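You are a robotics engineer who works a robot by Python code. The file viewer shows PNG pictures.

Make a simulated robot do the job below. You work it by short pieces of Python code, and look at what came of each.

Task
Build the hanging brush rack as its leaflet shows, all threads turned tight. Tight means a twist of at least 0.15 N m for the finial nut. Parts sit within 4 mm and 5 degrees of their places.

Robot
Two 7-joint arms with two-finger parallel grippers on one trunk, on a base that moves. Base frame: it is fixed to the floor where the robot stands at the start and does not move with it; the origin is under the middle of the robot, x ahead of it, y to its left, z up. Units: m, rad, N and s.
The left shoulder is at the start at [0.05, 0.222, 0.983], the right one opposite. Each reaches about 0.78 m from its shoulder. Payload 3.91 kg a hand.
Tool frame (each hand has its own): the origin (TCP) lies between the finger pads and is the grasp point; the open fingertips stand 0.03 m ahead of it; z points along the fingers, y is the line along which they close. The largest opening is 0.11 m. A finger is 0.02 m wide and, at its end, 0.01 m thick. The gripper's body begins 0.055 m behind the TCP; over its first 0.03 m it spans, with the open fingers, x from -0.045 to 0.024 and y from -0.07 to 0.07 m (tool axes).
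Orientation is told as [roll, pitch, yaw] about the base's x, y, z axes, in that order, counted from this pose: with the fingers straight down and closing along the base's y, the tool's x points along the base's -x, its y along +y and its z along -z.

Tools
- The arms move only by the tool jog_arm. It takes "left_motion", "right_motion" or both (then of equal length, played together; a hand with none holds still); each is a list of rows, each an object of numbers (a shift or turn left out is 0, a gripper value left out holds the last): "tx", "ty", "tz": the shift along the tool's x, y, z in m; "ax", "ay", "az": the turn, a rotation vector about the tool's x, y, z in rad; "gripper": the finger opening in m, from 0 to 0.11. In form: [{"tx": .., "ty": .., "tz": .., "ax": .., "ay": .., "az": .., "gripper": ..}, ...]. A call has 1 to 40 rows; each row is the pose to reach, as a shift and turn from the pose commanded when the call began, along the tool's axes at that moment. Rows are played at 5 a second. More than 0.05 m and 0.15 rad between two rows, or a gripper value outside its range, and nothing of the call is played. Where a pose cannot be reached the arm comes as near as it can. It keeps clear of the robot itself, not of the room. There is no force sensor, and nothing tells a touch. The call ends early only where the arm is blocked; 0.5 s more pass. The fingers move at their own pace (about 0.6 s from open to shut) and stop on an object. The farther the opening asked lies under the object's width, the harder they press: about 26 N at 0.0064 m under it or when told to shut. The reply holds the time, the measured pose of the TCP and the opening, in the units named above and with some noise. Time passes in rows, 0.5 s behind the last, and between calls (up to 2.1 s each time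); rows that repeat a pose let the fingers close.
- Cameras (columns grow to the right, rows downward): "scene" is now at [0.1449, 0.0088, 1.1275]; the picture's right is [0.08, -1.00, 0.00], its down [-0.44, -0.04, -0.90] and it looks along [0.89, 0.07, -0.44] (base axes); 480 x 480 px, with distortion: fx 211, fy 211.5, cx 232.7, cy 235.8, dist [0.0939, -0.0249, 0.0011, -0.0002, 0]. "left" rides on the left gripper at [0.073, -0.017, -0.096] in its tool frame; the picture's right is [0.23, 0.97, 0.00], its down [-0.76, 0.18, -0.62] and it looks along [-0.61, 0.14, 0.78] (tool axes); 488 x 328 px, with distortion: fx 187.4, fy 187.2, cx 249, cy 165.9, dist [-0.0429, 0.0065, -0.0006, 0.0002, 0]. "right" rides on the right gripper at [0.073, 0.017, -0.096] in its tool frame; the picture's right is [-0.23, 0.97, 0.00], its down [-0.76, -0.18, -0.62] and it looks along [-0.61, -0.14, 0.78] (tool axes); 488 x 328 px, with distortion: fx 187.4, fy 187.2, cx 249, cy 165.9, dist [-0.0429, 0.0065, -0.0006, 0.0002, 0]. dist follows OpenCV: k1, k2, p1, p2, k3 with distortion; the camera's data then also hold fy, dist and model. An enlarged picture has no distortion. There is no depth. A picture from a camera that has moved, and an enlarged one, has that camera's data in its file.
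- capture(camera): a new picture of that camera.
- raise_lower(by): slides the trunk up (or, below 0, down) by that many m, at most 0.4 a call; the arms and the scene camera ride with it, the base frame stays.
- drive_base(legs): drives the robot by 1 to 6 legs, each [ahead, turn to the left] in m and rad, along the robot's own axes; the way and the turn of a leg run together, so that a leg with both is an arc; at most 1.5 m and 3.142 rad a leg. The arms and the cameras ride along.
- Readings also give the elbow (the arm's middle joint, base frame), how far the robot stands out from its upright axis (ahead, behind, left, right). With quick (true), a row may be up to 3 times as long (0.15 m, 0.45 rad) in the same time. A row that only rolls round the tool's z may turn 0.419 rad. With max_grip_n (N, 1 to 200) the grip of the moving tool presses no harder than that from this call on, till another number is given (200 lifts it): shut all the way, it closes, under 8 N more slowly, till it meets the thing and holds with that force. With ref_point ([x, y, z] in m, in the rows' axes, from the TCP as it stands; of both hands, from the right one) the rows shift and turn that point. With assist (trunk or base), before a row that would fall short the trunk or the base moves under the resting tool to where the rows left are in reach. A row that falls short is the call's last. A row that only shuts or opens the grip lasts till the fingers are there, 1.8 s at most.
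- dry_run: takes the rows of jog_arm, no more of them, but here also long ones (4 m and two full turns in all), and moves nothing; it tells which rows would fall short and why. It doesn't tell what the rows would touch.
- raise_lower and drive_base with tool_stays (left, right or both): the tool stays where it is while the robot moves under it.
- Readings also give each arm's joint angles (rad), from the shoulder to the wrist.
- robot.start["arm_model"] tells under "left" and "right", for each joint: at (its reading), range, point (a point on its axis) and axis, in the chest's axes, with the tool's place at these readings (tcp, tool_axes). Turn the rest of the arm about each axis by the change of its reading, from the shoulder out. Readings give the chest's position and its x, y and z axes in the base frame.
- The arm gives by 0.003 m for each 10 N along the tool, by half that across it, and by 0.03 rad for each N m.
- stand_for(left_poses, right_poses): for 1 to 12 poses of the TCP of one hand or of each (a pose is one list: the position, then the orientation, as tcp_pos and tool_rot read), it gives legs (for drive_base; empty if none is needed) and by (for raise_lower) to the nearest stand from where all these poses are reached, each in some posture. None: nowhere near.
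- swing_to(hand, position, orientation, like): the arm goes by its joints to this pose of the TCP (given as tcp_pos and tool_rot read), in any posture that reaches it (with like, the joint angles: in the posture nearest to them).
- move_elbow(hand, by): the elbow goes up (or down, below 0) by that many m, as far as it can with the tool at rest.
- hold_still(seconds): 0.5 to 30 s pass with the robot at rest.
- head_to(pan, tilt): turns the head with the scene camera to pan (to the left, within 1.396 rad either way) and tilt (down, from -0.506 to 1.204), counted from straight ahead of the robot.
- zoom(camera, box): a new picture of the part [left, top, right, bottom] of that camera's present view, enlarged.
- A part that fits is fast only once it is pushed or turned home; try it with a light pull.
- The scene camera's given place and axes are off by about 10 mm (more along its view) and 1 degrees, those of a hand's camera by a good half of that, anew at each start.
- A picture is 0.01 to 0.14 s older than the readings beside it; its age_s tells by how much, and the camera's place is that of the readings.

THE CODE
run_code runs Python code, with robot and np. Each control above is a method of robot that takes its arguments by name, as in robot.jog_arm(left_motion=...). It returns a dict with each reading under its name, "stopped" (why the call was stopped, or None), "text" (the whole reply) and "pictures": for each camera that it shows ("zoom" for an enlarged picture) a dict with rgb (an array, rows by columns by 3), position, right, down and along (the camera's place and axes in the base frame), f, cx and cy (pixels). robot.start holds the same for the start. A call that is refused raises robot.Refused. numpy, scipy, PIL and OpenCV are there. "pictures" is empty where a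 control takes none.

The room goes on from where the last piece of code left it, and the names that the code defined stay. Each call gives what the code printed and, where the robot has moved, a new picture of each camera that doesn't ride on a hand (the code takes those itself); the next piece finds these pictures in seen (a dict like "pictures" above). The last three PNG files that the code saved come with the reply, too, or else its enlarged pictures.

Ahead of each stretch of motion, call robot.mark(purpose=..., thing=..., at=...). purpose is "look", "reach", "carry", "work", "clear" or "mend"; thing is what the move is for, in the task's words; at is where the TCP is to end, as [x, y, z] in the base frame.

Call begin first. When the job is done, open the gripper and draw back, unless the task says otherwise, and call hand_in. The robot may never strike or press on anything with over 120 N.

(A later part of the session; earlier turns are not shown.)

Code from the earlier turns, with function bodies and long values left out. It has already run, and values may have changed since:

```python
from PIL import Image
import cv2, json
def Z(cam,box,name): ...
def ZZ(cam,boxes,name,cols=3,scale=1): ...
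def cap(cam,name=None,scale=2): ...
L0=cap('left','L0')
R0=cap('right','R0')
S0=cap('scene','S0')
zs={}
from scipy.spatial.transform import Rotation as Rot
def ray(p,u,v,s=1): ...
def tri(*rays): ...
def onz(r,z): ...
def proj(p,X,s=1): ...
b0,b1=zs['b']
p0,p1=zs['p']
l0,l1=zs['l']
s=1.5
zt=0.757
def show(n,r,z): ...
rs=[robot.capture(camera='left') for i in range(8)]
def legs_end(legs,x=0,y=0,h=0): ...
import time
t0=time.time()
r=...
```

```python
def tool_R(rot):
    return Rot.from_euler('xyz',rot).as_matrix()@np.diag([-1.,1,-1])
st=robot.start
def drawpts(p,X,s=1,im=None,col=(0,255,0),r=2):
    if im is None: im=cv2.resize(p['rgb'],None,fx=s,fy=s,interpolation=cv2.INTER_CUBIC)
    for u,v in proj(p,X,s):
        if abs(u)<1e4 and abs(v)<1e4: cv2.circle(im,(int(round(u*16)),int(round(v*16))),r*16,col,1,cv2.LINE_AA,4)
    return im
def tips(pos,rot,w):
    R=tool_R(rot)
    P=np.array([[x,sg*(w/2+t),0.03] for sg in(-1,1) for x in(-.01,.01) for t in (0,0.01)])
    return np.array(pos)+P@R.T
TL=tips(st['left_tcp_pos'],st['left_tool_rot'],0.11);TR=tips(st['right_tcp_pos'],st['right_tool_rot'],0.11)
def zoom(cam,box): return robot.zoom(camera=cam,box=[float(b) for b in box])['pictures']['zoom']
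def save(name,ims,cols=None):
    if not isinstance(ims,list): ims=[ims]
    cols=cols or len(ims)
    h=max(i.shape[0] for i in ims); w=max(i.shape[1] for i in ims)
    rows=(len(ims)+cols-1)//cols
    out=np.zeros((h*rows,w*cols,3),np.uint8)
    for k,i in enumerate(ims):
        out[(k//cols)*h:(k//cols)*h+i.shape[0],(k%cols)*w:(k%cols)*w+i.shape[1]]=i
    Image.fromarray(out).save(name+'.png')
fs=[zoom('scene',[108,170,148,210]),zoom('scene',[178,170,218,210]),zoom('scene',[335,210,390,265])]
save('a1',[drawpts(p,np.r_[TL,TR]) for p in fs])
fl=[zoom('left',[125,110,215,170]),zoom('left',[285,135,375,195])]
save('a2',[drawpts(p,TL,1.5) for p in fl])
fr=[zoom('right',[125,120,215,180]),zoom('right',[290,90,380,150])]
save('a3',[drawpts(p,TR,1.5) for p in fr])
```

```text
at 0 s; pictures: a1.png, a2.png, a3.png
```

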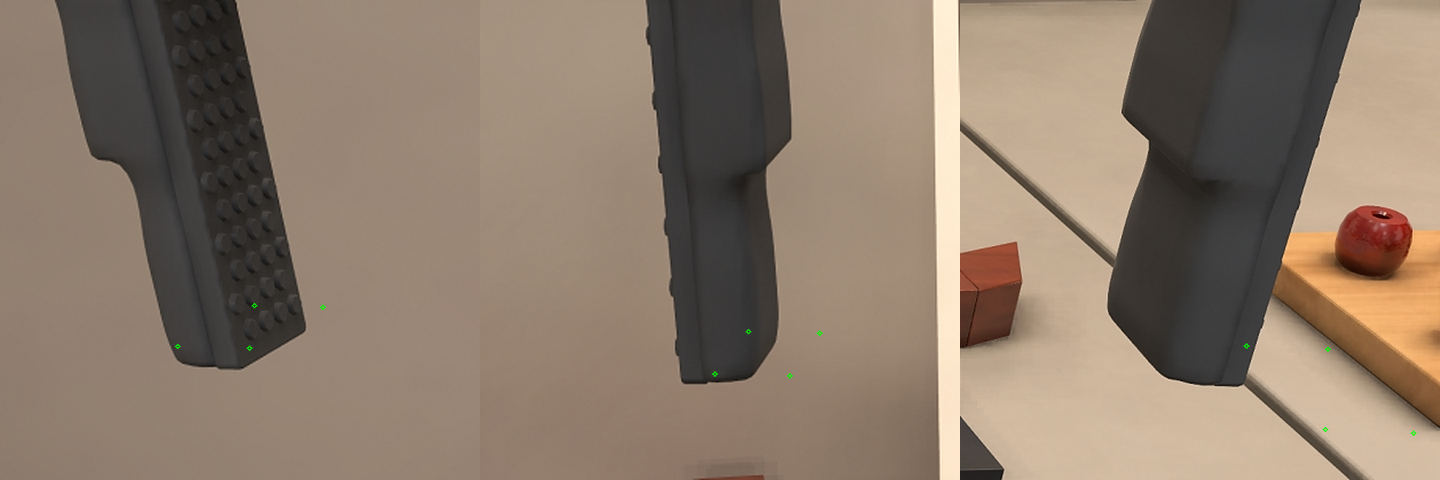

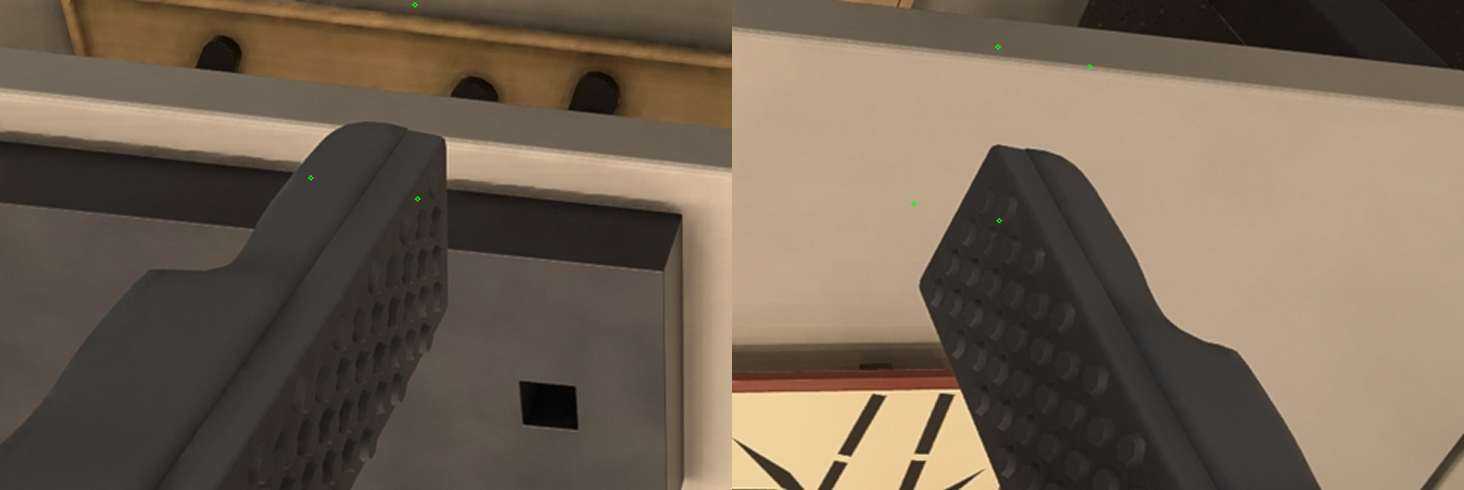

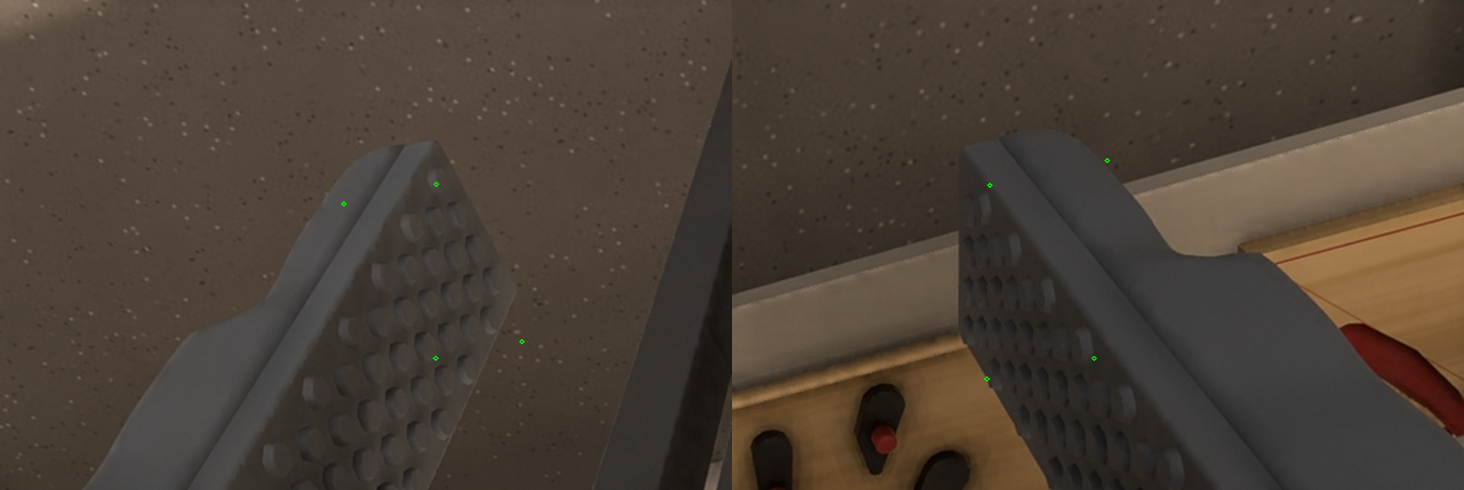

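```python
from scipy.optimize import least_squares
PAR={};PRI={}
def par(n,v,sig=None):
    v=np.atleast_1d(np.array(v,float)); PAR[n]=v.copy()
    PRI[n]=(v.copy(),np.broadcast_to(np.array(1e3 if sig is None else sig,float),v.shape).copy())
par('scene',np.zeros(6),[.008,.008,.012,.015,.015,.015])
par('left',np.zeros(6),[.005,.005,.007,.01,.01,.01]);par('right',np.zeros(6),[.005,.005,.007,.01,.01,.01])
par('pad',[0.0095,0.0005,0.03],[.0007,.0005,.0005])
def Rc(p): 
    M=np.stack([p['right'],p['down'],p['along']],1); U,_,V=np.linalg.svd(M); return U@V
def corr(p,cam=None,P=None):
    P=P or PAR; cam=cam or p['cam']; c=P[cam]; R=Rc(p)
    q=dict(p); q['position']=np.array(p['position'])+R@c[:3]
    R2=R@Rot.from_rotvec(c[3:]).as_matrix()
    q['right'],q['down'],q['along']=R2.T
    return q
MNT={}
for h,sg in(('left',1),('right',-1)):
    al=np.array([-0.6072,0.1413*sg,0.7819]);al/=np.linalg.norm(al)
    ri=np.array([0.1413*sg,0.6072,0]);ri/=np.linalg.norm(ri)
    MNT[h]=(np.array([0.073,-0.017*sg,-0.096]),np.stack([ri,np.cross(al,ri),al],1))
def tool_of(p,h=None):
    t,R=MNT[h or p['cam']]; Rt=Rc(p)@R.T
    return np.array(p['position'])-Rt@t,Rt
for p in zs['b']+zs['p']+fs+[S0]: p['cam']='scene'
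for p in zs['l']+fl+[L0]: p['cam']='left'
for p in fr+[R0]: p['cam']='right'
def zoom(cam,box):
    p=robot.zoom(camera=cam,box=[float(b) for b in box])['pictures']['zoom'];p['cam']=cam;return p
def cap(cam,name=None,scale=2):
    p=robot.capture(camera=cam)['pictures'][cam];p['cam']=cam
    if name: save(name,cv2.resize(p['rgb'],None,fx=scale,fy=scale,interpolation=cv2.INTER_CUBIC))
    return p
OBS=[]
def ob(tag,p,fn,u,v,s=1,sig=1.5,line=False):
    OBS.append(dict(tag=tag,p=p,fn=fn,uv=np.array([(u+.5)/s-.5,(v+.5)/s-.5]),sig=sig,line=line))
def resid_one(o,P,cache):
    k=id(o['p'])
    if k not in cache: cache[k]=corr(o['p'],P=P)
    uv=proj(cache[k],o['fn'](P))
    if o['line']:
        d=uv[1]-uv[0];d/=np.linalg.norm(d);e=np.atleast_2d(o['uv'])-uv[0]
        return e[:,0]*d[1]-e[:,1]*d[0]
    return uv[0]-o['uv']
def solve(free=None,obs=None,verbose=True,thr=2.5):
    obs=OBS if obs is None else obs
    free=free or list(PAR)
    idx=np.cumsum([0]+[len(PAR[n]) for n in free])
    def un(x):
        P=dict(PAR)
        for n,a,b in zip(free,idx,idx[1:]): P[n]=x[a:b]
        return P
    def f(x):
        P=un(x);c={}
        return np.concatenate([resid_one(o,P,c)/o['sig'] for o in obs]+[(P[n]-PRI[n][0])/PRI[n][1] for n in free])
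    x0=np.concatenate([PAR[n] for n in free])
    r=least_squares(f,x0,x_scale=1e-3,loss='soft_l1',f_scale=2.0)
    PAR.update({n:v.copy() for n,v in un(r.x).items()})
    sd=np.sqrt(np.diag(np.linalg.pinv(r.jac.T@r.jac)))
    if verbose:
        print('cost',round(r.cost,1),'n',len(r.fun))
        for n,a,b in zip(free,idx,idx[1:]):
            if verbose is True or n in verbose: print(n,PAR[n],'+-',sd[a:b])
        c={}
        for o in obs:
            e=resid_one(o,PAR,c)
            if np.abs(e).max()>thr*o['sig']: print('  big',o['tag'],e.round(1)[:6])
    return r
def padpt(T,w,sx,sy): return lambda P:T[0]+T[1]@np.array([sx*P['pad'][0],sy*(w/2+P['pad'][1]),P['pad'][2]])
TLc=tool_of(L0);TRc=tool_of(R0);print(TLc[0],TRc[0])
ob('fl',fl[0],padpt(TLc,.11,1,-1),445,137,1.5);ob('fl',fl[0],padpt(TLc,.11,-1,-1),447,306,1.5)
ob('fl',fl[1],padpt(TLc,.11,1,1),996-732,145,1.5);ob('fl',fl[1],padpt(TLc,.11,-1,1),919-732,286,1.5)
ob('fr',fr[0],padpt(TRc,.11,1,-1),436,141,1.5);ob('fr',fr[0],padpt(TRc,.11,-1,-1),516,292,1.5)
ob('fr',fr[1],padpt(TRc,.11,1,1),961-732,149,1.5);ob('fr',fr[1],padpt(TRc,.11,-1,1),959-732,335,1.5)
TLr=(np.array([0.4744,0.146,1.0578]),TLc[1]);TRr=(np.array([0.3573,-0.188,1.036]),TRc[1])
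ob('fs',fs[0],padpt(TLr,.11,1,1),241,369,sig=8);ob('fs',fs[0],padpt(TLr,.11,-1,1),306,332,sig=8)
ob('fs',fs[1],padpt(TLr,.11,1,-1),201,383,sig=8);ob('fs',fs[2],padpt(TRr,.11,1,1),285,386,sig=8)
def Rz(a): return np.array([[np.cos(a),-np.sin(a),0],[np.sin(a),np.cos(a),0],[0,0,1]])
par('zt',0.757,0.05)
par('base',[0.709,-0.073,0.11],0.1);par('based',[0.054,0.168,0.034,0.133],0.02)
def basept(a,b,top,hole=False):
    def fn(P):
        d=P['based'];B=P['base']
        return np.array([B[0],B[1],P['zt'][0]])+Rz(B[2])@np.array([a*d[0],b*(d[3] if hole else d[1]),top*d[2]])
    return fn
s=1.5
for t,fn,a,b in [('RFt',basept(-1,-1,1),(b1,605,397),(l0,52,114)),('RFb',basept(-1,-1,0),(b1,581,498),(l0,100,90)),
  ('LFt',basept(-1,1,1),(b0,62,367),None),('LFb',basept(-1,1,0),(b0,66,466),None),('LBt',basept(1,1,1),(b0,76,184),(l0,682,310)),
  ('RBt',basept(1,-1,1),(b1,452,211),None),('hR',basept(0,-1,1,1),(b1,404,299.5),(l0,160,200)),('hL',basept(0,1,1,1),(b0,186,267),(l0,624,245)),
  ('LFt',basept(-1,1,1),(fl[0],663,271),None),('LFb',basept(-1,1,0),(fl[0],682,214),None),('hL',basept(0,1,1,1),(fl[0],549,406),None)]:
    for q in(a,b):
        if q: ob(t,q[0],fn,q[1],q[2],s)
par('pan',[0.775,0.309,0.02,0.24],0.1);par('pand',[0.045,0.115],0.02)
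def panpt(a,b):
    def fn(P):
        B=P['pan'];d=P['pand']
        return np.array([B[0],B[1],P['zt'][0]+B[2]])+Rz(B[3])@np.array([a*d[0],b*d[1],0])
    return fn
for t,fn,a,b in [('pRF',panpt(-1,-1),(p1,430,568),(l1,194,187)),('pRB',panpt(1,-1),(p1,426,418),(l1,203,310)),('pLB',panpt(1,1),(p0,173,479),(l1,597,303)),('pLF',panpt(-1,1),(p0,75,646),None)]:
    for q in(a,b):
        if q: ob(t,q[0],fn,q[1],q[2],s)
par('tab',[0.6254,0.116,0.503,-0.469,1.16],0.1)
def tabpt(fi,li):
    return lambda P:Rz(P['tab'][1])@np.array([P['tab'][fi],P['tab'][li],P['zt'][0]])
ob('tFL',S0,tabpt(0,2),58,572,2,1);ob('tFR',S0,tabpt(0,3),789,555,2,1);ob('tBL',S0,tabpt(4,2),243,428,2,1);ob('tBR',S0,tabpt(4,3),636,421,2,1)
ob('tFL',L0,tabpt(0,2),804,303,2,1);ob('tFR',R0,tabpt(0,3),401,386,2,1)
edge=lambda P:np.array([tabpt(0,2)(P),tabpt(0,3)(P)])
ob('te',b0,edge,10,505,s,2,True);ob('te',b1,edge,700,535,s,2,True);ob('te',fl[0],edge,10,113,s,2,True);ob('te',fl[1],edge,700,102,s,2,True)
solve();
```

```text
[0.4756 0.1476 1.0604] [ 0.3585 -0.1887  1.0364]
cost 19.8 n 126
scene [ 0.0067  0.0017 -0.0177 -0.0019  0.0041  0.0126] +- [0.0016 0.0016 0.0012 0.0041 0.0038 0.0017]
left [-0.0008 -0.0051 -0.0055  0.013   0.0014  0.0127] +- [0.0006 0.001  0.001  0.0061 0.0035 0.002 ]
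right [ 0.0015  0.0044 -0.0037 -0.0098 -0.     -0.0054] +- [0.0012 0.0012 0.0011 0.0072 0.007  0.0027]
pad [0.0096 0.0004 0.03  ] +- [0.0001 0.0004 0.0005]
zt [0.7547] +- [0.003]
base [ 0.6984 -0.0819  0.0952] +- [0.0038 0.0016 0.0032]
based [0.052  0.1716 0.0339 0.1365] +- [0.0006 0.0013 0.0006 0.0011]
pan [0.7777 0.3062 0.0195 0.237 ] +- [0.0068 0.0035 0.0024 0.0052]
pand [0.0505 0.1195] +- [0.0009 0.0014]
tab [ 0.6196  0.0981  0.5257 -0.4713  1.1655] +- [0.0033 0.0032 0.0052 0.0053 0.0101]
  big te [11.1]
at 0 s; pictures: none, as the robot has not moved
```

```python
zt=PAR['zt'][0]; zp=zt+PAR['pan'][2]
c0,c1=corr(p0),corr(p1)
LF=onz(ray(c0,30,655,s),zp);LB=onz(ray(c0,135,479,s),zp);RF=onz(ray(c1,470,573,s),zp);RB=onz(ray(c1,463,412,s),zp)
print(LF,LB,RF,RB,np.linalg.norm(LF-LB),np.linalg.norm(RF-RB),np.linalg.norm(LB-RB))
cl=corr(l1)
a=onz(ray(cl,905-732,183,s),zp);b=onz(ray(cl,917-732,311,s),zp);print(a,b,np.linalg.norm(a-b))
for n,c,u,v in [('post1 bot near',c0,226,371),('post1 top near',c1,468,292),('post2 bot near',c0,348,233),('post2 top near',c1,504,189),('rail L',c0,315,447),('rail R',c1,527,430),('supp L',c0,280,682),('supp R',c1,265,633)]:
    X=onz(ray(c,u,v,s),zt);print(n,X,Rz(-PAR['tab'][1])@X)
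q=ZZ('scene',[[114,228,150,264],[175,222,211,258]],'a1',scale=1.5)
q2=ZZ('left',[[225,170,285,210],[220,195,280,235]],'a2',scale=1.5)
q3=ZZ('scene',[[130,200,165,235],[185,200,220,235]],'a3',scale=1.5)
```

```text
[0.6954 0.4204 0.7742] [0.7979 0.4458 0.7742] [0.7547 0.166  0.7742] [0.8593 0.1911 0.7742] 0.10561488692929756 0.10749862166127234 0.26199227204988945
[0.7554 0.1664 0.7742] [0.8589 0.1913 0.7742] 0.10647652490102383
post1 bot near [0.9167 0.4808 0.7547] [0.9594 0.3887 0.7547]
post1 top near [1.002  0.2222 0.7547] [1.0189 0.123  0.7547]
post2 bot near [1.0465 0.4955 0.7547] [1.0901 0.3906 0.7547]
post2 top near [1.1105 0.2307 0.7547] [1.1278 0.1208 0.7547]
rail L [0.8601 0.4216 0.7547] [0.8973 0.3353 0.7547]
rail R [0.8864 0.1768 0.7547] [0.8995 0.0891 0.7547]
supp L [0.7163 0.3643 0.7547] [0.7485 0.2923 0.7547]
supp R [0.7503 0.2271 0.7547] [0.769  0.1525 0.7547]
at 0 s; pictures: a1.png, a2.png, a3.png
```

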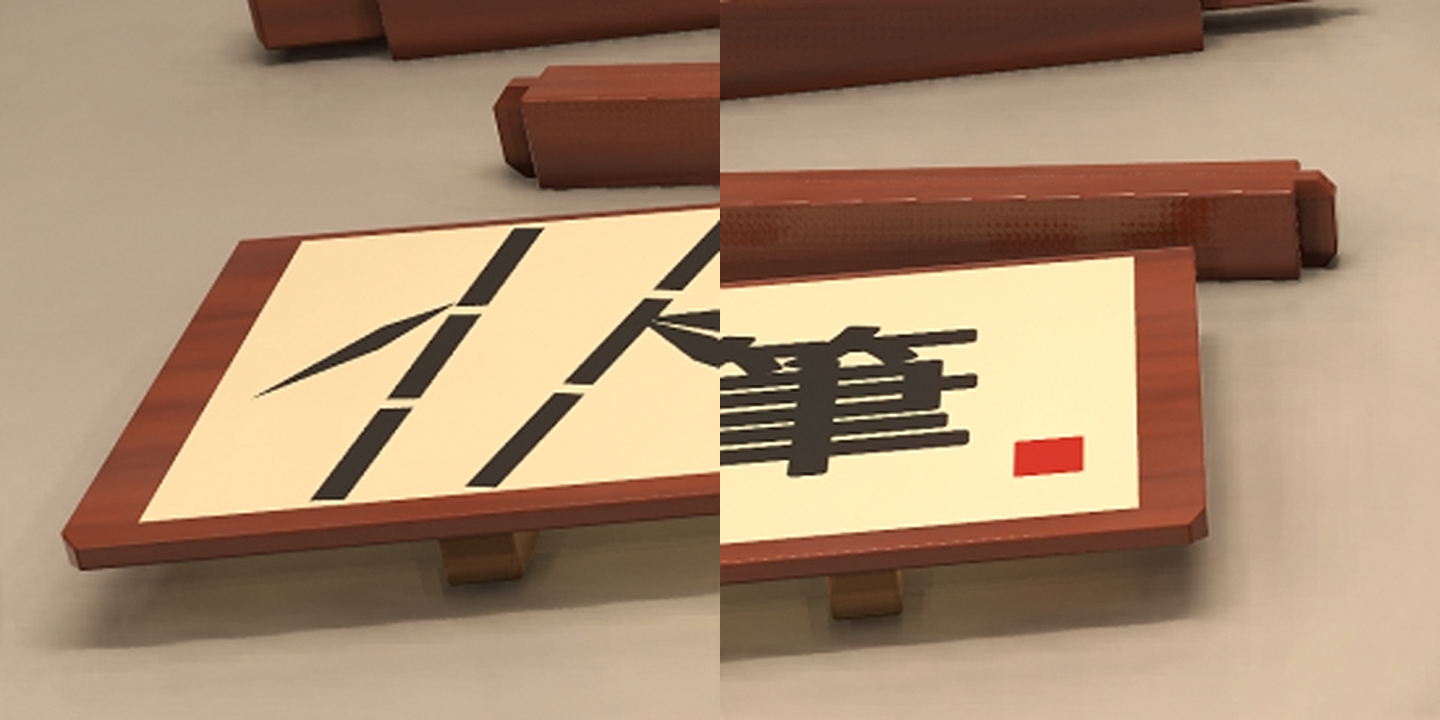

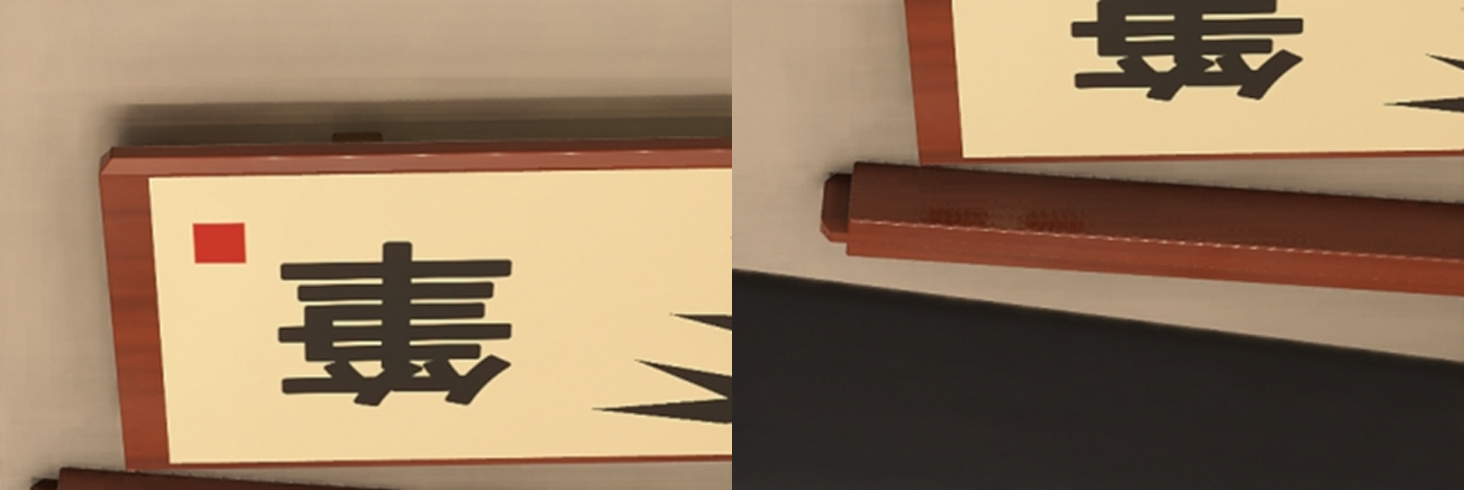

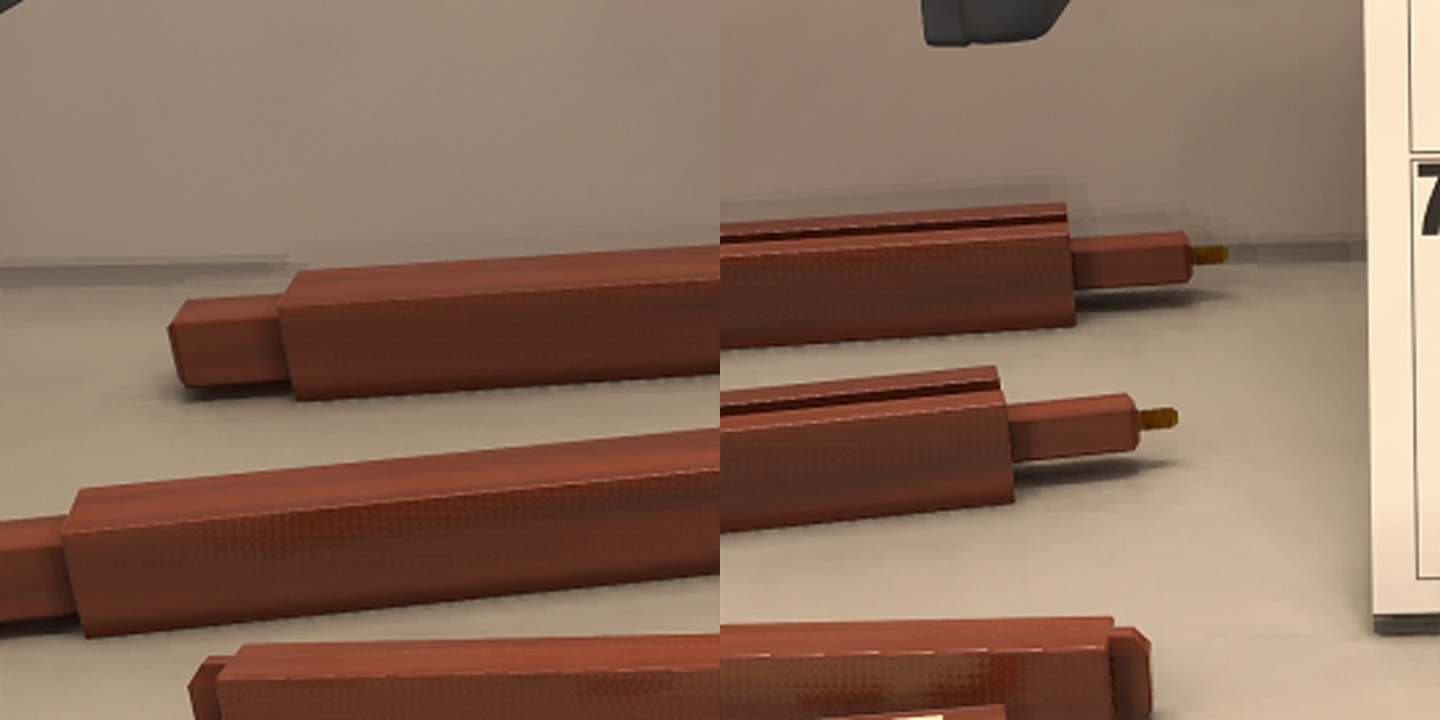

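```python
TH=PAR['tab'][1]
def T2B(v): return Rz(TH)@np.array(v,float)
def B2T(v): return Rz(-TH)@np.array(v,float)
cS=corr(S0)
w=ZZ('scene',[[380,290,480,350],[0,290,100,380],[0,180,130,260]],'a1')
for p in w: p['cam']='scene'
w2=ZZ('scene',[[290,130,370,240],[225,215,325,255]],'a2',scale=1.5)
for p in w2: p['cam']='scene'
for n,u,v,z in [('floor/skirt',800,642,0),('floor/skirt',900,645,0)]:
    print(n,B2T(onz(ray(cS,u,v,2),z)))
cb0,cb1=corr(b0),corr(b1)
for n,c,u,v,z in [('holder LF',cb0,245,104,zt),('holder RF',cb1,334,138,zt),('leaflet R',cb1,385,33,zt),('leaflet L',c1,678,368,zt),('beam R',cb1,564,250,zt),('beam Rend',cb1,613,237,zt)]:
    print(n,B2T(onz(ray(c,u,v,s),z)))
print('base',B2T([*PAR['base'][:2],0]))
```

```text
floor/skirt [ 1.1457 -1.1017  0.    ]
floor/skirt [ 1.1361 -1.3973  0.    ]
holder LF [ 0.8581 -0.0374  0.7547]
holder RF [ 0.8548 -0.3312  0.7547]
leaflet R [ 0.9454 -0.3843  0.7547]
leaflet L [0.9469 0.0403 0.7547]
beam R [ 0.7709 -0.3784  0.7547]
beam Rend [ 0.7789 -0.3986  0.7547]
base [ 0.6871 -0.1499  0.    ]
at 0 s; pictures: a1.png, a2.png
```

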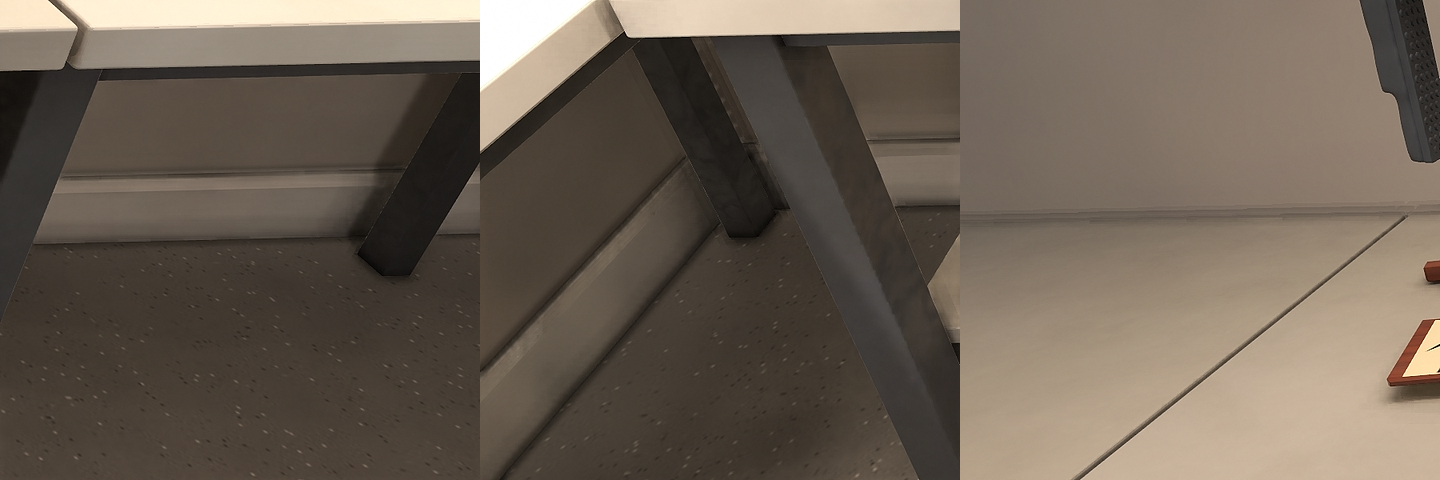

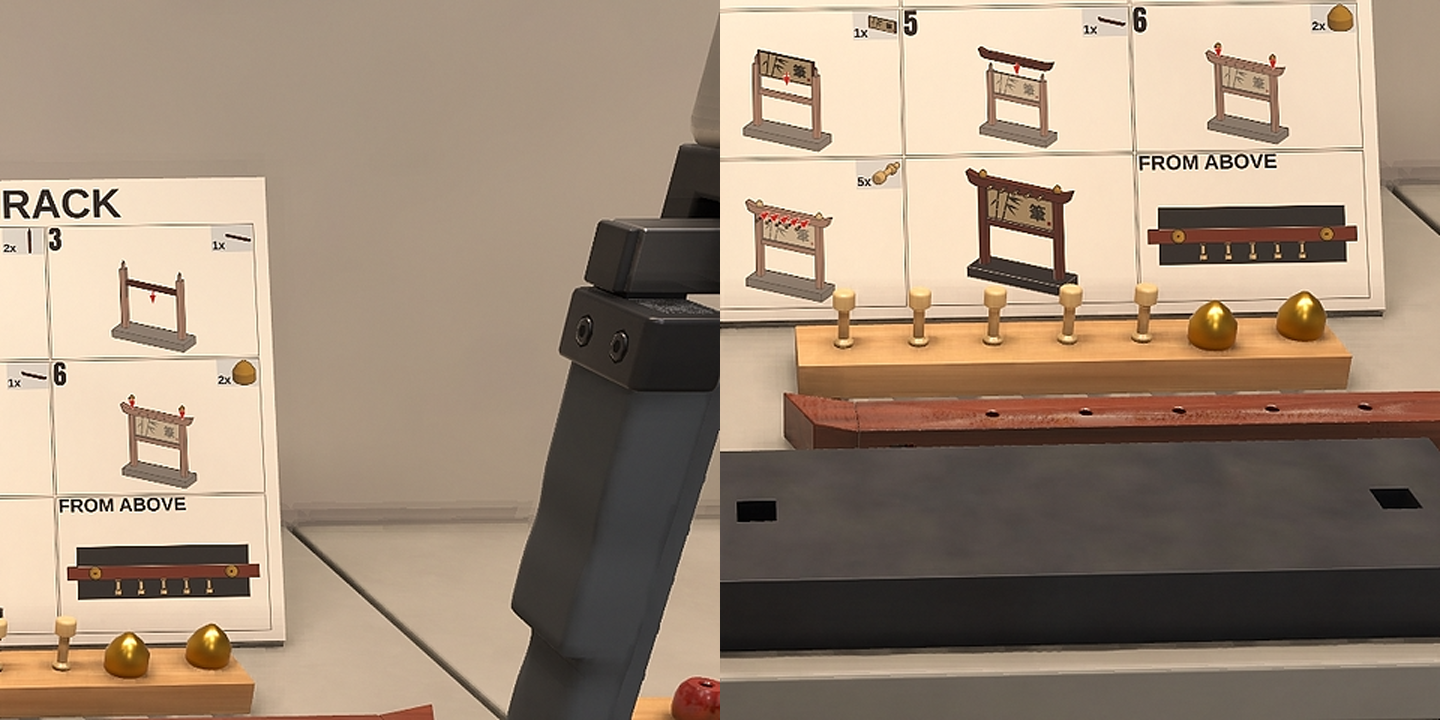

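```python
AM=robot.start['arm_model']
def rotm(a,t):
    x,y,z=a;c,s_=np.cos(t),np.sin(t);C=1-c
    return np.array([[c+x*x*C,x*y*C-z*s_,x*z*C+y*s_],[y*x*C+z*s_,c+y*y*C,y*z*C-x*s_],[z*x*C-y*s_,z*y*C+x*s_,c+z*z*C]])
KM={}
for h in AM:
    m=AM[h];ax=np.array(m['axis']);ax/=np.linalg.norm(ax,axis=1)[:,None]
    U,_,V=np.linalg.svd(np.array(m['tool_axes']).T)
    KM[h]=dict(at=np.array(m['at']),pt=np.array(m['point']),ax=ax,tcp=np.array(m['tcp']),R=U@V,rng=np.array(m['range']))
def fk(h,q):
    m=KM[h];R=np.eye(3);t=np.zeros(3);pts=[];axs=[]
    for i in range(7):
        pts.append(R@m['pt'][i]+t);axs.append(R@m['ax'][i])
        Ri=rotm(m['ax'][i],q[i]-m['at'][i]);ti=m['pt'][i]-Ri@m['pt'][i]
        t=R@ti+t;R=R@Ri
    return R@m['tcp']+t,R@m['R'],np.array(pts),np.array(axs)
for h in KM:
    p,R,pts,axs=fk(h,np.zeros(7));print(h,p,'\n',R,'\n',pts,'\n',axs)
```

```text
left [ 0.0499  0.2221 -0.7756] 
 [[-1.      0.0001 -0.0001]
 [ 0.0001  1.     -0.    ]
 [ 0.0001 -0.     -1.    ]] 
 [[ 0.05    0.1578  0.    ]
 [ 0.05    0.2222  0.    ]
 [ 0.05    0.2223 -0.0893]
 [ 0.0701  0.2223 -0.2976]
 [ 0.0501  0.2222 -0.3898]
 [ 0.05    0.2222 -0.5856]
 [ 0.05    0.2221 -0.6406]] 
 [[ 0.     -1.      0.    ]
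 [ 1.      0.     -0.    ]
 [-0.      0.0001  1.    ]
 [ 0.0001 -1.      0.0001]
 [ 0.0001  0.0001  1.    ]
 [-0.     -1.      0.    ]
 [ 0.0001  0.      1.    ]]
right [ 0.05   -0.2223 -0.7756] 
 [[-1.     -0.      0.    ]
 [-0.      1.     -0.0001]
 [-0.     -0.0001 -1.    ]] 
 [[ 0.05   -0.1578  0.    ]
 [ 0.05   -0.2222  0.    ]
 [ 0.05   -0.2222 -0.0894]
 [ 0.07   -0.2222 -0.2976]
 [ 0.0499 -0.2222 -0.3898]
 [ 0.0499 -0.2223 -0.5856]
 [ 0.05   -0.2223 -0.6406]] 
 [[ 0.     -1.      0.    ]
 [-1.      0.      0.0001]
 [-0.     -0.     -1.    ]
 [-0.     -1.      0.    ]
 [-0.     -0.     -1.    ]
 [-0.     -1.      0.    ]
 [ 0.     -0.0001 -1.    ]]
at 0 s; pictures: none, as the robot has not moved
```

```python
def Ry(a): return rotm((0,1,0),a)
def Rx(a): return rotm((1,0,0),a)
wrap=lambda a:(a+np.pi)%(2*np.pi)-np.pi
EU=np.array([0.02,0,-0.2976]);EF=np.array([-0.02,0,-0.288]);D0=np.diag([-1.,1,-1])
SG={'left':1,'right':-1}
def fk2(h,q):
    s_=SG[h];S=np.array([0.05,0.2222*s_,0])
    R3=Ry(-q[0])@Rx(s_*q[1])@Rz(s_*q[2]);E=S+R3@EU;R4=R3@Ry(-q[3]);W=E+R4@EF
    R=R4@Rz(s_*q[4])@Ry(-q[5])@Rz(s_*q[6])@D0
    return W+0.19*R[:,2],R,S,E,W,R3,R4
def ik_all(h,p,R,n=48,margin=0.03):
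    s_=SG[h];S=np.array([0.05,0.2222*s_,0]);W=p-0.19*R[:,2];d=np.linalg.norm(W-S)
    a,b=np.linalg.norm(EU),np.linalg.norm(EF);c=(d*d-a*a-b*b)/(2*a*b)
    if abs(c)>=1: return []
    q4=np.arccos(c)+np.arctan2(.02,.2976)+np.arctan2(.02,.288)
    rng=KM[h]['rng']
    if not rng[3,0]+margin<q4<rng[3,1]-margin: return []
    w=EU+Ry(-q4)@EF;u=(W-S)/d;w/=np.linalg.norm(w)
    ax=np.cross(w,u);R0=rotm(ax/np.linalg.norm(ax),np.arccos(np.clip(w@u,-1,1)))
    out=[]
    for psi in np.linspace(0,2*np.pi,n,endpoint=False):
        R3=rotm(u,psi)@R0
        b_=np.arcsin(-R3[1,2]);a_=np.arctan2(R3[0,2],R3[2,2]);c_=np.arctan2(R3[1,0],R3[1,1])
        M=(R3@Ry(-q4)).T@R@D0
        e=np.arccos(np.clip(M[2,2],-1,1));dd=np.arctan2(M[1,2],M[0,2]);ff=np.arctan2(M[2,1],-M[2,0])
        for A,B,C in((a_,b_,c_),(a_+np.pi,np.pi-b_,c_+np.pi)):
            for D,E_,F in((dd,e,ff),(dd+np.pi,-e,ff+np.pi)):
                q=wrap(np.array([-A,s_*B,s_*C,q4,s_*D,-E_,s_*F]))
                if np.all(q>rng[:,0]+margin) and np.all(q<rng[:,1]-margin): out.append(q)
    return out
ch=np.array(st['chest position'])
for h in SG:
    q=np.array(st[h+'_joint angles']);o=fk2(h,q);print(o[0]+ch,st[h+'_tcp_pos'],o[3]+ch,st[h+'_elbow'])
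    sol=ik_all(h,o[0],o[1],200,-0.01);print(len(sol),min(np.abs(x-q).max() for x in sol))
o=fk2('left',np.array(st['left_joint angles']));W=o[4]+ch;A=W-o[6]@np.array([0,0,-0.288]);T=o[0]+ch
def rayline(r,A,B):
    u=(B-A)/np.linalg.norm(B-A);n=np.cross(r[1],u);n/=np.linalg.norm(n)
    t=np.linalg.lstsq(np.stack([r[1],-u],1),A-r[0],rcond=None)[0]
    return round(float((r[0]-A)@n),4),round(t[1],3)
for uv in[(5,25),(100,5),(10,220),(120,168),(220,128),(328,40)]: print('fore',uv,rayline(ray(cS,*uv,2),W,A))
for uv in[(328,40),(236,115),(330,135),(340,170),(201,214),(380,220),(212,262),(385,262)]: print('hand',uv,rayline(ray(cS,*uv,2),T,W))
save('a1',cv2.resize(zoom('scene',[60,0,220,160])['rgb'],None,fx=1.6,fy=1.6))
```

```text
[0.4741 0.1458 1.0577] [0.4742, 0.1462, 1.0582] [0.2923 0.3293 1.1188] [0.2948, 0.3291, 1.1183]
70 5.389078798434532e-05
[ 0.3568 -0.1872  1.0349] [0.3573, -0.1883, 1.0366] [ 0.2447 -0.4182  1.0934] [0.2455, -0.4182, 1.0924]
118 0.02774226167866245
fore (5, 25) (0.0319, np.float64(0.116))
fore (100, 5) (0.0284, np.float64(0.074))
fore (10, 220) (-0.0279, np.float64(0.174))
fore (120, 168) (-0.0259, np.float64(0.113))
fore (220, 128) (-0.027, np.float64(0.051))
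fore (328, 40) (-0.0116, np.float64(-0.04))
hand (328, 40) (0.0368, np.float64(0.191))
hand (236, 115) (-0.0241, np.float64(0.152))
hand (330, 135) (0.0304, np.float64(0.147))
hand (340, 170) (0.0339, np.float64(0.129))
hand (201, 214) (-0.0572, np.float64(0.1))
hand (380, 220) (0.0575, np.float64(0.101))
hand (212, 262) (-0.0584, np.float64(0.073))
hand (385, 262) (0.0582, np.float64(0.074))
at 0 s; pictures: a1.png
```

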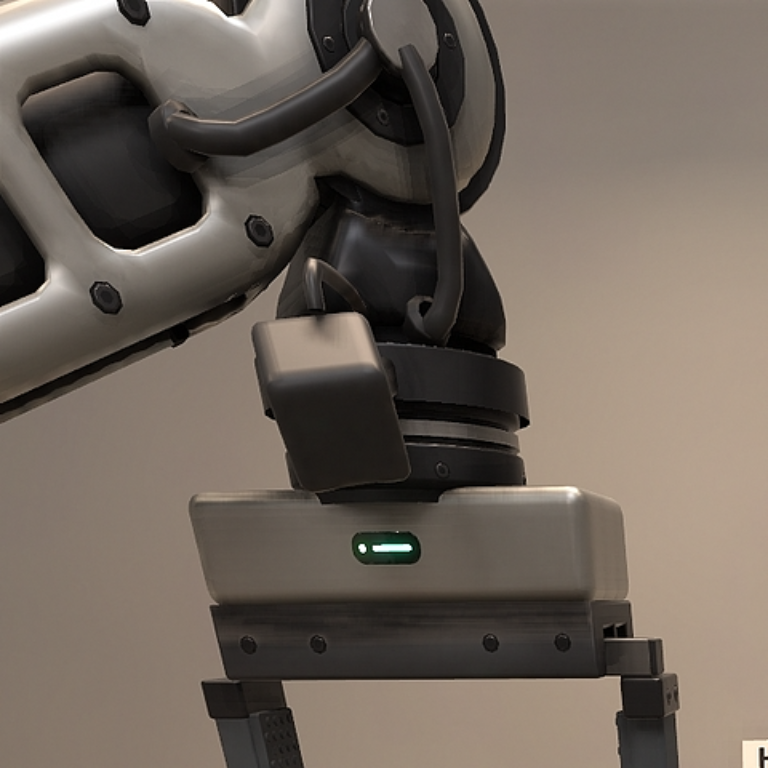

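```python
F_=np.array([1.,0,0]);L_=np.array([0,1.,0]);U_=np.array([0,0,1.])
def unit(v): v=np.array(v,float);return v/np.linalg.norm(v)
def RZX(z,x):
    z=unit(z);x=np.array(x,float);x=unit(x-z*(x@z));return np.stack([x,np.cross(z,x),z],1)
def box(c,hs,R=np.eye(3)): return (np.array(c,float),np.array(hs,float),R)
def sdf(b,X):
    q=np.abs((X-b[0])@b[2])-b[1]
    return np.linalg.norm(np.maximum(q,0),axis=-1)+np.minimum(q.max(-1),0)
RC=np.array([0.687,-0.150]);ZB=zt+0.034
OB={'table':box([0.895,0,zt-0.03],[0.275,1.5,0.03]),'wall':box([1.27,0,1],[0.1,2,1]),
 'leaflet':box([1.0,-0.172,zt+0.14],[0.006,0.213,0.152],Ry(0.35)),'base':box([*RC,zt+.017],[.052,.172,.017]),
 'postL':box([RC[0],RC[1]+.1365,ZB+.155],[.013,.013,.155]),'postR':box([RC[0],RC[1]-.1365,ZB+.155],[.013,.013,.155]),
 'panel':box([*RC,ZB+.205],[.01,.13,.07]),'beam':box([*RC,ZB+.30],[.014,.2,.026]),'holder':box([.885,-.184,zt+.012],[.028,.148,.012])}
def armpts(h,q,w=0.06):
    p,R,S,E,W,R3,R4=fk2(h,q)
    A=[(S+(E-S)*t,0.05) for t in(.4,.6,.8,1)]+[(E+(W-E)*t,0.042) for t in(.15,.3,.45,.6,.75,.88)]+[(W,0.045),(W+R[:,2]*.04,.037),(W+R[:,2]*.07,.037)]
    G=[([x,y,z],.005) for x in(-.04,.019) for y in(-.055,-.02,.02,.055) for z in(-.06,-.10)]+[([.078,-.018*SG[h],-.105],.025)]
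    A+=[(p+R@np.array(g),r) for g,r in G]
    return np.array([a for a,r in A]),np.array([r for a,r in A])
def selfclear(X,r):
    d1=np.hypot(np.maximum(np.hypot(X[:,0]+0.0,X[:,1]*0.8)-0.11,0),np.maximum(X[:,2]-0.06,0))-r
    d2=np.linalg.norm(X-np.array([0.05,0,0.17]),axis=1)-0.12-r
    return min(d1[1:].min(),d2.min())
def evalpose(h,p,R,stand,obs,n=24,all_=False):
    f0,l0,hd,cz=stand;Rb=Rz(hd);o=np.array([f0,l0,cz])
    res=[]
    for q in ik_all(h,Rb.T@(p-o),Rb.T@R,n):
        X,r=armpts(h,q);sc=selfclear(X,r);Xw=X@Rb.T+o
        cl=min([(sdf(OB[k],Xw)-r).min() for k in obs]+[sc])
        rng=KM[h]['rng'];jm=np.minimum(q-rng[:,0],rng[:,1]-q);jm[3]=min(jm[3],q[3]-0.35)
        res.append((min(cl/0.04,jm.min()/0.25),cl,jm.min(),q))
    res.sort(key=lambda t:-t[0])
    if all_: return res
    return res[0] if res else (-9,0,0,None)
def postgrasp(c,ea,eg,al,camtop=False,off=0.0):
    z=-np.cos(al)*eg-np.sin(al)*ea;x=np.sin(al)*eg-np.cos(al)*ea
    if camtop:x=-x
    return c+ea*off+eg*(0.03*np.cos(al)+0.01*np.sin(al)+0.003-0.013),RZX(z,x)
P1c=np.array([1.002,0.259,zt+.013]);P1a=unit([0.0595,-0.2657,0])
P2c=np.array([1.122,0.257,zt+.013]);P2a=unit([0.0377,-0.27,0])
HR=np.array([RC[0],RC[1]-.1365,ZB+.137]);HL=np.array([RC[0],RC[1]+.1365,ZB+.137])
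B0=['table','wall','leaflet','base']
def keyposes(a1,a2,ct):
    g=0.7;n2=np.cross(U_,P2a);z=-np.cos(g)*U_+np.sin(g)*n2
    return [('p1',*postgrasp(P1c,P1a,U_,a1,ct),B0),('hR',*postgrasp(HR+U_*.03,U_,L_,a1,ct),B0),
     ('cage',P2c-z*0.012,RZX(z,-P2a),['table','leaflet']),
     ('p2',*postgrasp(np.array([0.99,0.27,zt+.013]),-L_,U_,a2),B0),('hL',*postgrasp(HL+U_*.03,U_,-L_,a2),B0+['postL','postR']),
     ('rail',np.array([.908,.212,zt+.033]),RZX(-U_,L_),B0),('railin',np.array([*RC,ZB+.32]),RZX(-U_,L_),B0+['postL','postR'])]
t0=time.time()
K=keyposes(0.5,0.9,False)
for l0 in(0.0,0.07,0.14):
  for hd in(-0.2,-0.4,-0.6):
    for cz in(0.98,1.08,1.18):
        print(l0,hd,cz,np.round([evalpose('left',p,R,(0.36,l0,hd,cz),o,16)[0] for n,p,R,o in K],1))
print(time.time()-t0)
```

```text
0.0 -0.2 0.98 [1.  2.3 0.7 0.8 0.2 2.  0.9]
0.0 -0.2 1.08 [0.  2.3 0.7 0.8 0.2 2.2 1.5]
0.0 -0.2 1.18 [-9.   2.3 -9.  -9.   0.2  2.2  1.6]
0.0 -0.4 0.98 [1.4 2.1 0.7 0.8 0.2 1.8 0.8]
0.0 -0.4 1.08 [1.6 2.  0.7 0.8 0.2 2.2 1.9]
0.0 -0.4 1.18 [0.8 2.4 0.7 0.8 0.2 2.2 2.4]
0.0 -0.6 0.98 [1.6 1.4 0.7 0.8 0.2 2.2 1. ]
0.0 -0.6 1.08 [1.6 1.3 0.7 0.8 0.2 2.2 1.6]
0.0 -0.6 1.18 [1.6 1.7 0.7 0.8 0.2 2.2 2. ]
0.07 -0.2 0.98 [ 0.4  1.4  0.7  0.8 -9.   1.8 -9. ]
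0.07 -0.2 1.08 [-9.   1.4  0.7 -0.7  0.1  2.2  0.5]
0.07 -0.2 1.18 [-9.   1.4 -9.  -9.   0.2  2.2  0.7]
0.07 -0.4 0.98 [1.3 2.4 0.7 0.7 0.2 2.1 0.7]
0.07 -0.4 1.08 [1.6 2.3 0.7 0.8 0.2 2.2 1.4]
0.07 -0.4 1.18 [ 0.3  2.3  0.7 -0.2  0.2  2.2  1.6]
0.07 -0.6 0.98 [1.4 2.4 0.7 0.8 0.2 2.2 0.7]
0.07 -0.6 1.08 [1.6 2.3 0.7 0.8 0.2 2.  1.8]
0.07 -0.6 1.18 [1.6 2.7 0.7 0.8 0.2 2.2 2.4]
0.14 -0.2 0.98 [-9.   0.4  0.7 -9.  -9.   2.2 -9. ]
0.14 -0.2 1.08 [-9.   0.4  0.7 -9.  -9.   2.2 -9. ]
0.14 -0.2 1.18 [-9.   0.4 -9.  -9.  -9.   2.2 -9. ]
0.14 -0.4 0.98 [ 1.1  1.5  0.7  0.6 -9.   1.9 -9. ]
0.14 -0.4 1.08 [ 1.3  1.5  0.7  0.8 -0.   2.2  0.3]
0.14 -0.4 1.18 [-9.   1.4  0.7 -9.   0.2  2.2  0.6]
0.14 -0.6 0.98 [1.1 2.5 0.7 0.7 0.1 2.2 0.4]
0.14 -0.6 1.08 [1.3 2.5 0.7 0.8 0.2 2.2 1.3]
0.14 -0.6 1.18 [1.6 2.4 0.7 0.8 0.2 2.2 1.7]
1.583512544631958
at 0 s; pictures: none, as the robot has not moved
```

```python
OB['rail']=box([*RC,ZB+.152],[.009,.125,.012])
K=keyposes(0.45,0.7,False)
pc=B2T([*PAR['pan'][:2],zt+0.02]);eh=Rz(PAR['pan'][3]-TH)@F_
def pangrasp(c,eh,n,be,sx=1):
    el=np.cross(n,eh); z=-np.cos(be)*n-np.sin(be)*el
    return c-z*0.016,RZX(z,sx*el)
K+=[('pan',*pangrasp(pc,eh,U_,0.0),B0)]
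RK=['postL','postR','rail']
for l0 in(-0.035,0.0,0.04):
  for hd in(-0.35,-0.45,-0.55):
    for cz in(1.08,1.13):
        S=(0.36,l0,hd,cz)
        print(l0,hd,cz,np.round([evalpose('left',p,R,S,o,16)[0] for n,p,R,o in K],1),
          np.round([evalpose('right',np.array([.79,-.19,zt+.049]),RZX(-U_,sx*L_),S,B0+RK)[0] for sx in(1,-1)],1))
print('back')
for f0,l0,hd in[(0.36,0.0,-.45),(0.25,0.05,-.45),(0.18,0.087,-.45),(0.18,0.0,0),(0.12,0.0,-.2),(0.18,-0.1,0),(0.12,-0.15,0)]:
  for cz in(1.0,1.1,1.2):
    S=(f0,l0,hd,cz)
    print(S,'panel',np.round([min(evalpose('left',*pangrasp(np.array([*RC,ZB+dz]),U_,-F_,be),S,B0+RK)[0] for dz in(.23,.34)) for be in(0,.35,.6)],1),
      'beam',np.round([min(evalpose('right',np.array([RC[0]-.035,RC[1],ZB+dz]),RZX(Rz(be)@F_,-L_),S,B0+RK)[0] for dz in(.29,.34)) for be in(0,.35)],1))
```

```text
-0.035 -0.35 1.08 [1.6 1.6 0.7 1.2 0.6 2.2 1.8 1.9] [-0.6 -0.6]
-0.035 -0.35 1.13 [1.4 1.8 0.7 1.2 0.6 2.2 2.1 2.2] [-0.6 -0.6]
-0.035 -0.45 1.08 [1.6 1.3 0.7 1.2 0.6 2.2 1.6 1.7] [-0.6 -0.6]
-0.035 -0.45 1.13 [1.6 1.5 0.7 1.2 0.6 2.2 2.  2. ] [-0.5 -0.5]
-0.035 -0.55 1.08 [1.6 0.9 0.7 1.2 0.6 2.2 1.4 1.5] [-0.5 -0.5]
-0.035 -0.55 1.13 [1.6 1.1 0.7 1.2 0.6 2.2 1.7 1.8] [-0.4 -0.4]
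0.0 -0.35 1.08 [1.6 2.1 0.7 1.2 0.6 2.2 1.8 1.8] [-0.8 -0.8]
0.0 -0.35 1.13 [1.4 2.3 0.7 1.2 0.6 2.2 2.2 2.1] [-0.5 -0.5]
0.0 -0.45 1.08 [1.6 1.8 0.7 1.2 0.6 2.2 1.8 1.6] [-0.3 -0.3]
0.0 -0.45 1.13 [1.6 1.9 0.7 1.2 0.6 2.2 2.1 1.9] [-0.3 -0.3]
0.0 -0.55 1.08 [1.6 1.4 0.7 1.2 0.6 2.2 1.7 1.4] [-0.3 -0.3]
0.0 -0.55 1.13 [1.6 1.6 0.7 1.2 0.6 2.2 2.  1.7] [-0.2 -0.2]
0.04 -0.35 1.08 [1.6 2.5 0.7 1.2 0.3 2.2 1.5 1.8] [-0.5 -0.5]
0.04 -0.35 1.13 [1.3 2.5 0.7 1.2 0.6 2.2 1.7 2.1] [-0.4 -0.4]
0.04 -0.45 1.08 [1.6 2.3 0.7 1.2 0.6 2.2 1.7 1.5] [-0.5 -0.5]
0.04 -0.45 1.13 [1.6 2.5 0.7 1.2 0.6 2.2 2.1 1.8] [-0.3 -0.3]
0.04 -0.55 1.08 [1.6 2.  0.7 1.2 0.6 2.  1.9 1.3] [0.1 0.1]
0.04 -0.55 1.13 [1.6 2.1 0.7 1.2 0.6 2.2 2.2 1.6] [0.1 0.1]
back
(0.36, 0.0, -0.45, 1.0) panel [-1.4 -1.3 -9. ] beam [-9 -9]
(0.36, 0.0, -0.45, 1.1) panel [-0.8  0.  -9. ] beam [-9 -9]
(0.36, 0.0, -0.45, 1.2) panel [ 0.3  0.  -9. ] beam [-9 -9]
(0.25, 0.05, -0.45, 1.0) panel [0.6 1.2 0.4] beam [0.9 1.1]
(0.25, 0.05, -0.45, 1.1) panel [0.7 1.2 0.4] beam [0.7 0.9]
(0.25, 0.05, -0.45, 1.2) panel [0.8 1.2 0.4] beam [0.8 1. ]
(0.18, 0.087, -0.45, 1.0) panel [0.9 1.2 0.4] beam [1.9 1.7]
(0.18, 0.087, -0.45, 1.1) panel [0.9 1.2 0.4] beam [1.8 1.7]
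(0.18, 0.087, -0.45, 1.2) panel [1.1 1.2 0.4] beam [1.9 1.7]
(0.18, 0.0, 0, 1.0) panel [0.7 1.2 0.4] beam [0.5 0.5]
(0.18, 0.0, 0, 1.1) panel [0.7 1.2 0.4] beam [0.4 0.4]
(0.18, 0.0, 0, 1.2) panel [0.7 1.2 0.4] beam [0.5 0.5]
(0.12, 0.0, -0.2, 1.0) panel [1.4 1.2 0.4] beam [2.1 1.7]
(0.12, 0.0, -0.2, 1.1) panel [1.5 1.2 0.4] beam [2.  1.7]
(0.12, 0.0, -0.2, 1.2) panel [1.5 1.2 0.4] beam [2.1 1.7]
(0.18, -0.1, 0, 1.0) panel [1.5 1.2 0.4] beam [1.2 0.9]
(0.18, -0.1, 0, 1.1) panel [1.5 1.2 0.4] beam [1.1 0.7]
(0.18, -0.1, 0, 1.2) panel [1.6 1.2 0.4] beam [1.2 0.8]
(0.12, -0.15, 0, 1.0) panel [1.6 1.2 0.4] beam [2.2 1.7]
(0.12, -0.15, 0, 1.1) panel [1.6 1.2 0.4] beam [1.9 1.7]
(0.12, -0.15, 0, 1.2) panel [1.6 1.2 0.4] beam [2.2 1.7]
at 0 s; pictures: none, as the robot has not moved
```

```python
LOG=[]
def rec(r,show=True):
    global ST
    ST=dict(ST) if 'ST' in globals() else dict(robot.start)
    ST.update({k:v for k,v in r.items() if k not in('pictures',)})
    LOG.append(ST)
    if show: print(r['text'])
    return r
robot.mark(purpose='reach',thing='first post',at=[0.97,0.36,0.79])
r=rec(robot.raise_lower(by=0.12),False)
r=rec(robot.drive_base(legs=[[0.358,0.3],[0,-0.65]]))
r=rec(robot.head_to(pan=0.42,tilt=0.8))
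```

```text
clock: 6.4
left_tcp_pos: [0.8391, 0.0333, 1.1785]
left_tool_rot: [0.002, -0.001, -0.337]
left_width: 0.11
left_joint angles: [2.08, 0.433, -1.48, 1.192, -1.225, 2.011, -2.281]
left_elbow: [0.7273, 0.266, 1.2407]
right_tcp_pos: [0.6177, -0.2414, 1.1554]
right_tool_rot: [0.0, 0.0, -0.34]
right_width: 0.1099
right_joint angles: [2.073, 0.784, -1.354, 1.806, -1.045, 2.011, -1.957]
right_elbow: [0.4358, -0.4242, 1.2112]
trunk travel left (down, up): [-0.344, 0.138]
robot x, y, heading: [0.3439, 0.0538, -0.342]
stands out: [0.523, 0.293, 0.395, 0.485]
chest position: [0.3422, 0.0534, 1.1019]
chest axes: [[0.9432, -0.3322, 0.0], [0.3322, 0.9432, 0.0], [0.0, 0.0, 1.0]]
head pan, tilt: [0.084, 0.457]
clock: 7.6
left_tcp_pos: [0.8391, 0.0331, 1.1785]
left_tool_rot: [0.002, -0.001, -0.337]
left_width: 0.11
left_joint angles: [2.08, 0.433, -1.48, 1.192, -1.225, 2.011, -2.281]
left_elbow: [0.7273, 0.266, 1.2407]
right_tcp_pos: [0.6176, -0.2414, 1.1555]
right_tool_rot: [0.0, 0.0, -0.34]
right_width: 0.1099
right_joint angles: [2.073, 0.784, -1.353, 1.806, -1.045, 2.011, -1.957]
right_elbow: [0.4358, -0.4242, 1.2112]
trunk travel left (down, up): [-0.344, 0.138]
robot x, y, heading: [0.344, 0.0538, -0.342]
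stands out: [0.523, 0.293, 0.395, 0.485]
chest position: [0.3422, 0.0535, 1.1019]
chest axes: [[0.9431, -0.3325, 0.0], [0.3325, 0.9431, 0.0], [0.0, 0.0, 1.0]]
head pan, tilt: [0.421, 0.798]
at 8 s; pictures: scene
```

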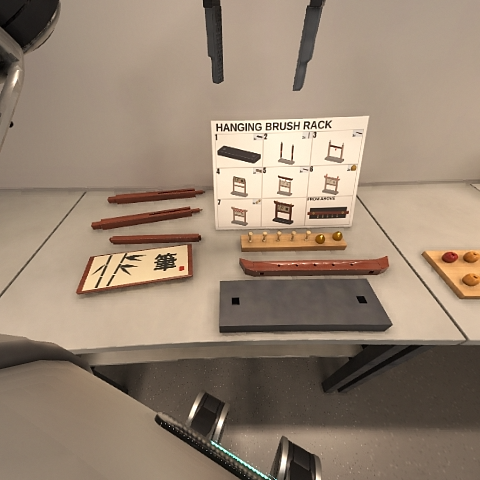

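```python
S1=cap('scene');L1=cap('left');R1=cap('right')
print(tool_of(L1)[0],tool_of(R1)[0],S1['position'])
print(Rot.from_matrix(tool_of(L1)[1]@D0).as_euler('xyz'),Rot.from_matrix(tool_of(R1)[1]@D0).as_euler('xyz'))
for h in SG:
    o=fk2(h,np.array(ST[h+'_joint angles']));print(np.array(ST['chest position'])+np.array(ST['chest axes']).T@o[0])
def big(p,s=2): return cv2.resize(p['rgb'],None,fx=s,fy=s,interpolation=cv2.INTER_CUBIC)
save('a1',[big(L1,1.5),big(R1,1.5)])
sb=[zoom('scene',[210,270,285,345]),zoom('scene',[325,265,400,340])]
save('a2',[big(p,1.5) for p in sb])
sp=[zoom('scene',[70,180,150,260]),zoom('scene',[135,175,215,255])]
save('a3',[big(p,1.5) for p in sp])
```

```text
[0.84   0.0344 1.1784] [ 0.6181 -0.2434  1.157 ] [0.4715 0.0483 1.2129]
[ 0.0023  0.0003 -0.3383] [ 0.0002 -0.0015 -0.3395]
[0.8387 0.0335 1.1782]
[ 0.617  -0.2424  1.1559]
at 8 s; pictures: a1.png, a2.png, a3.png
```

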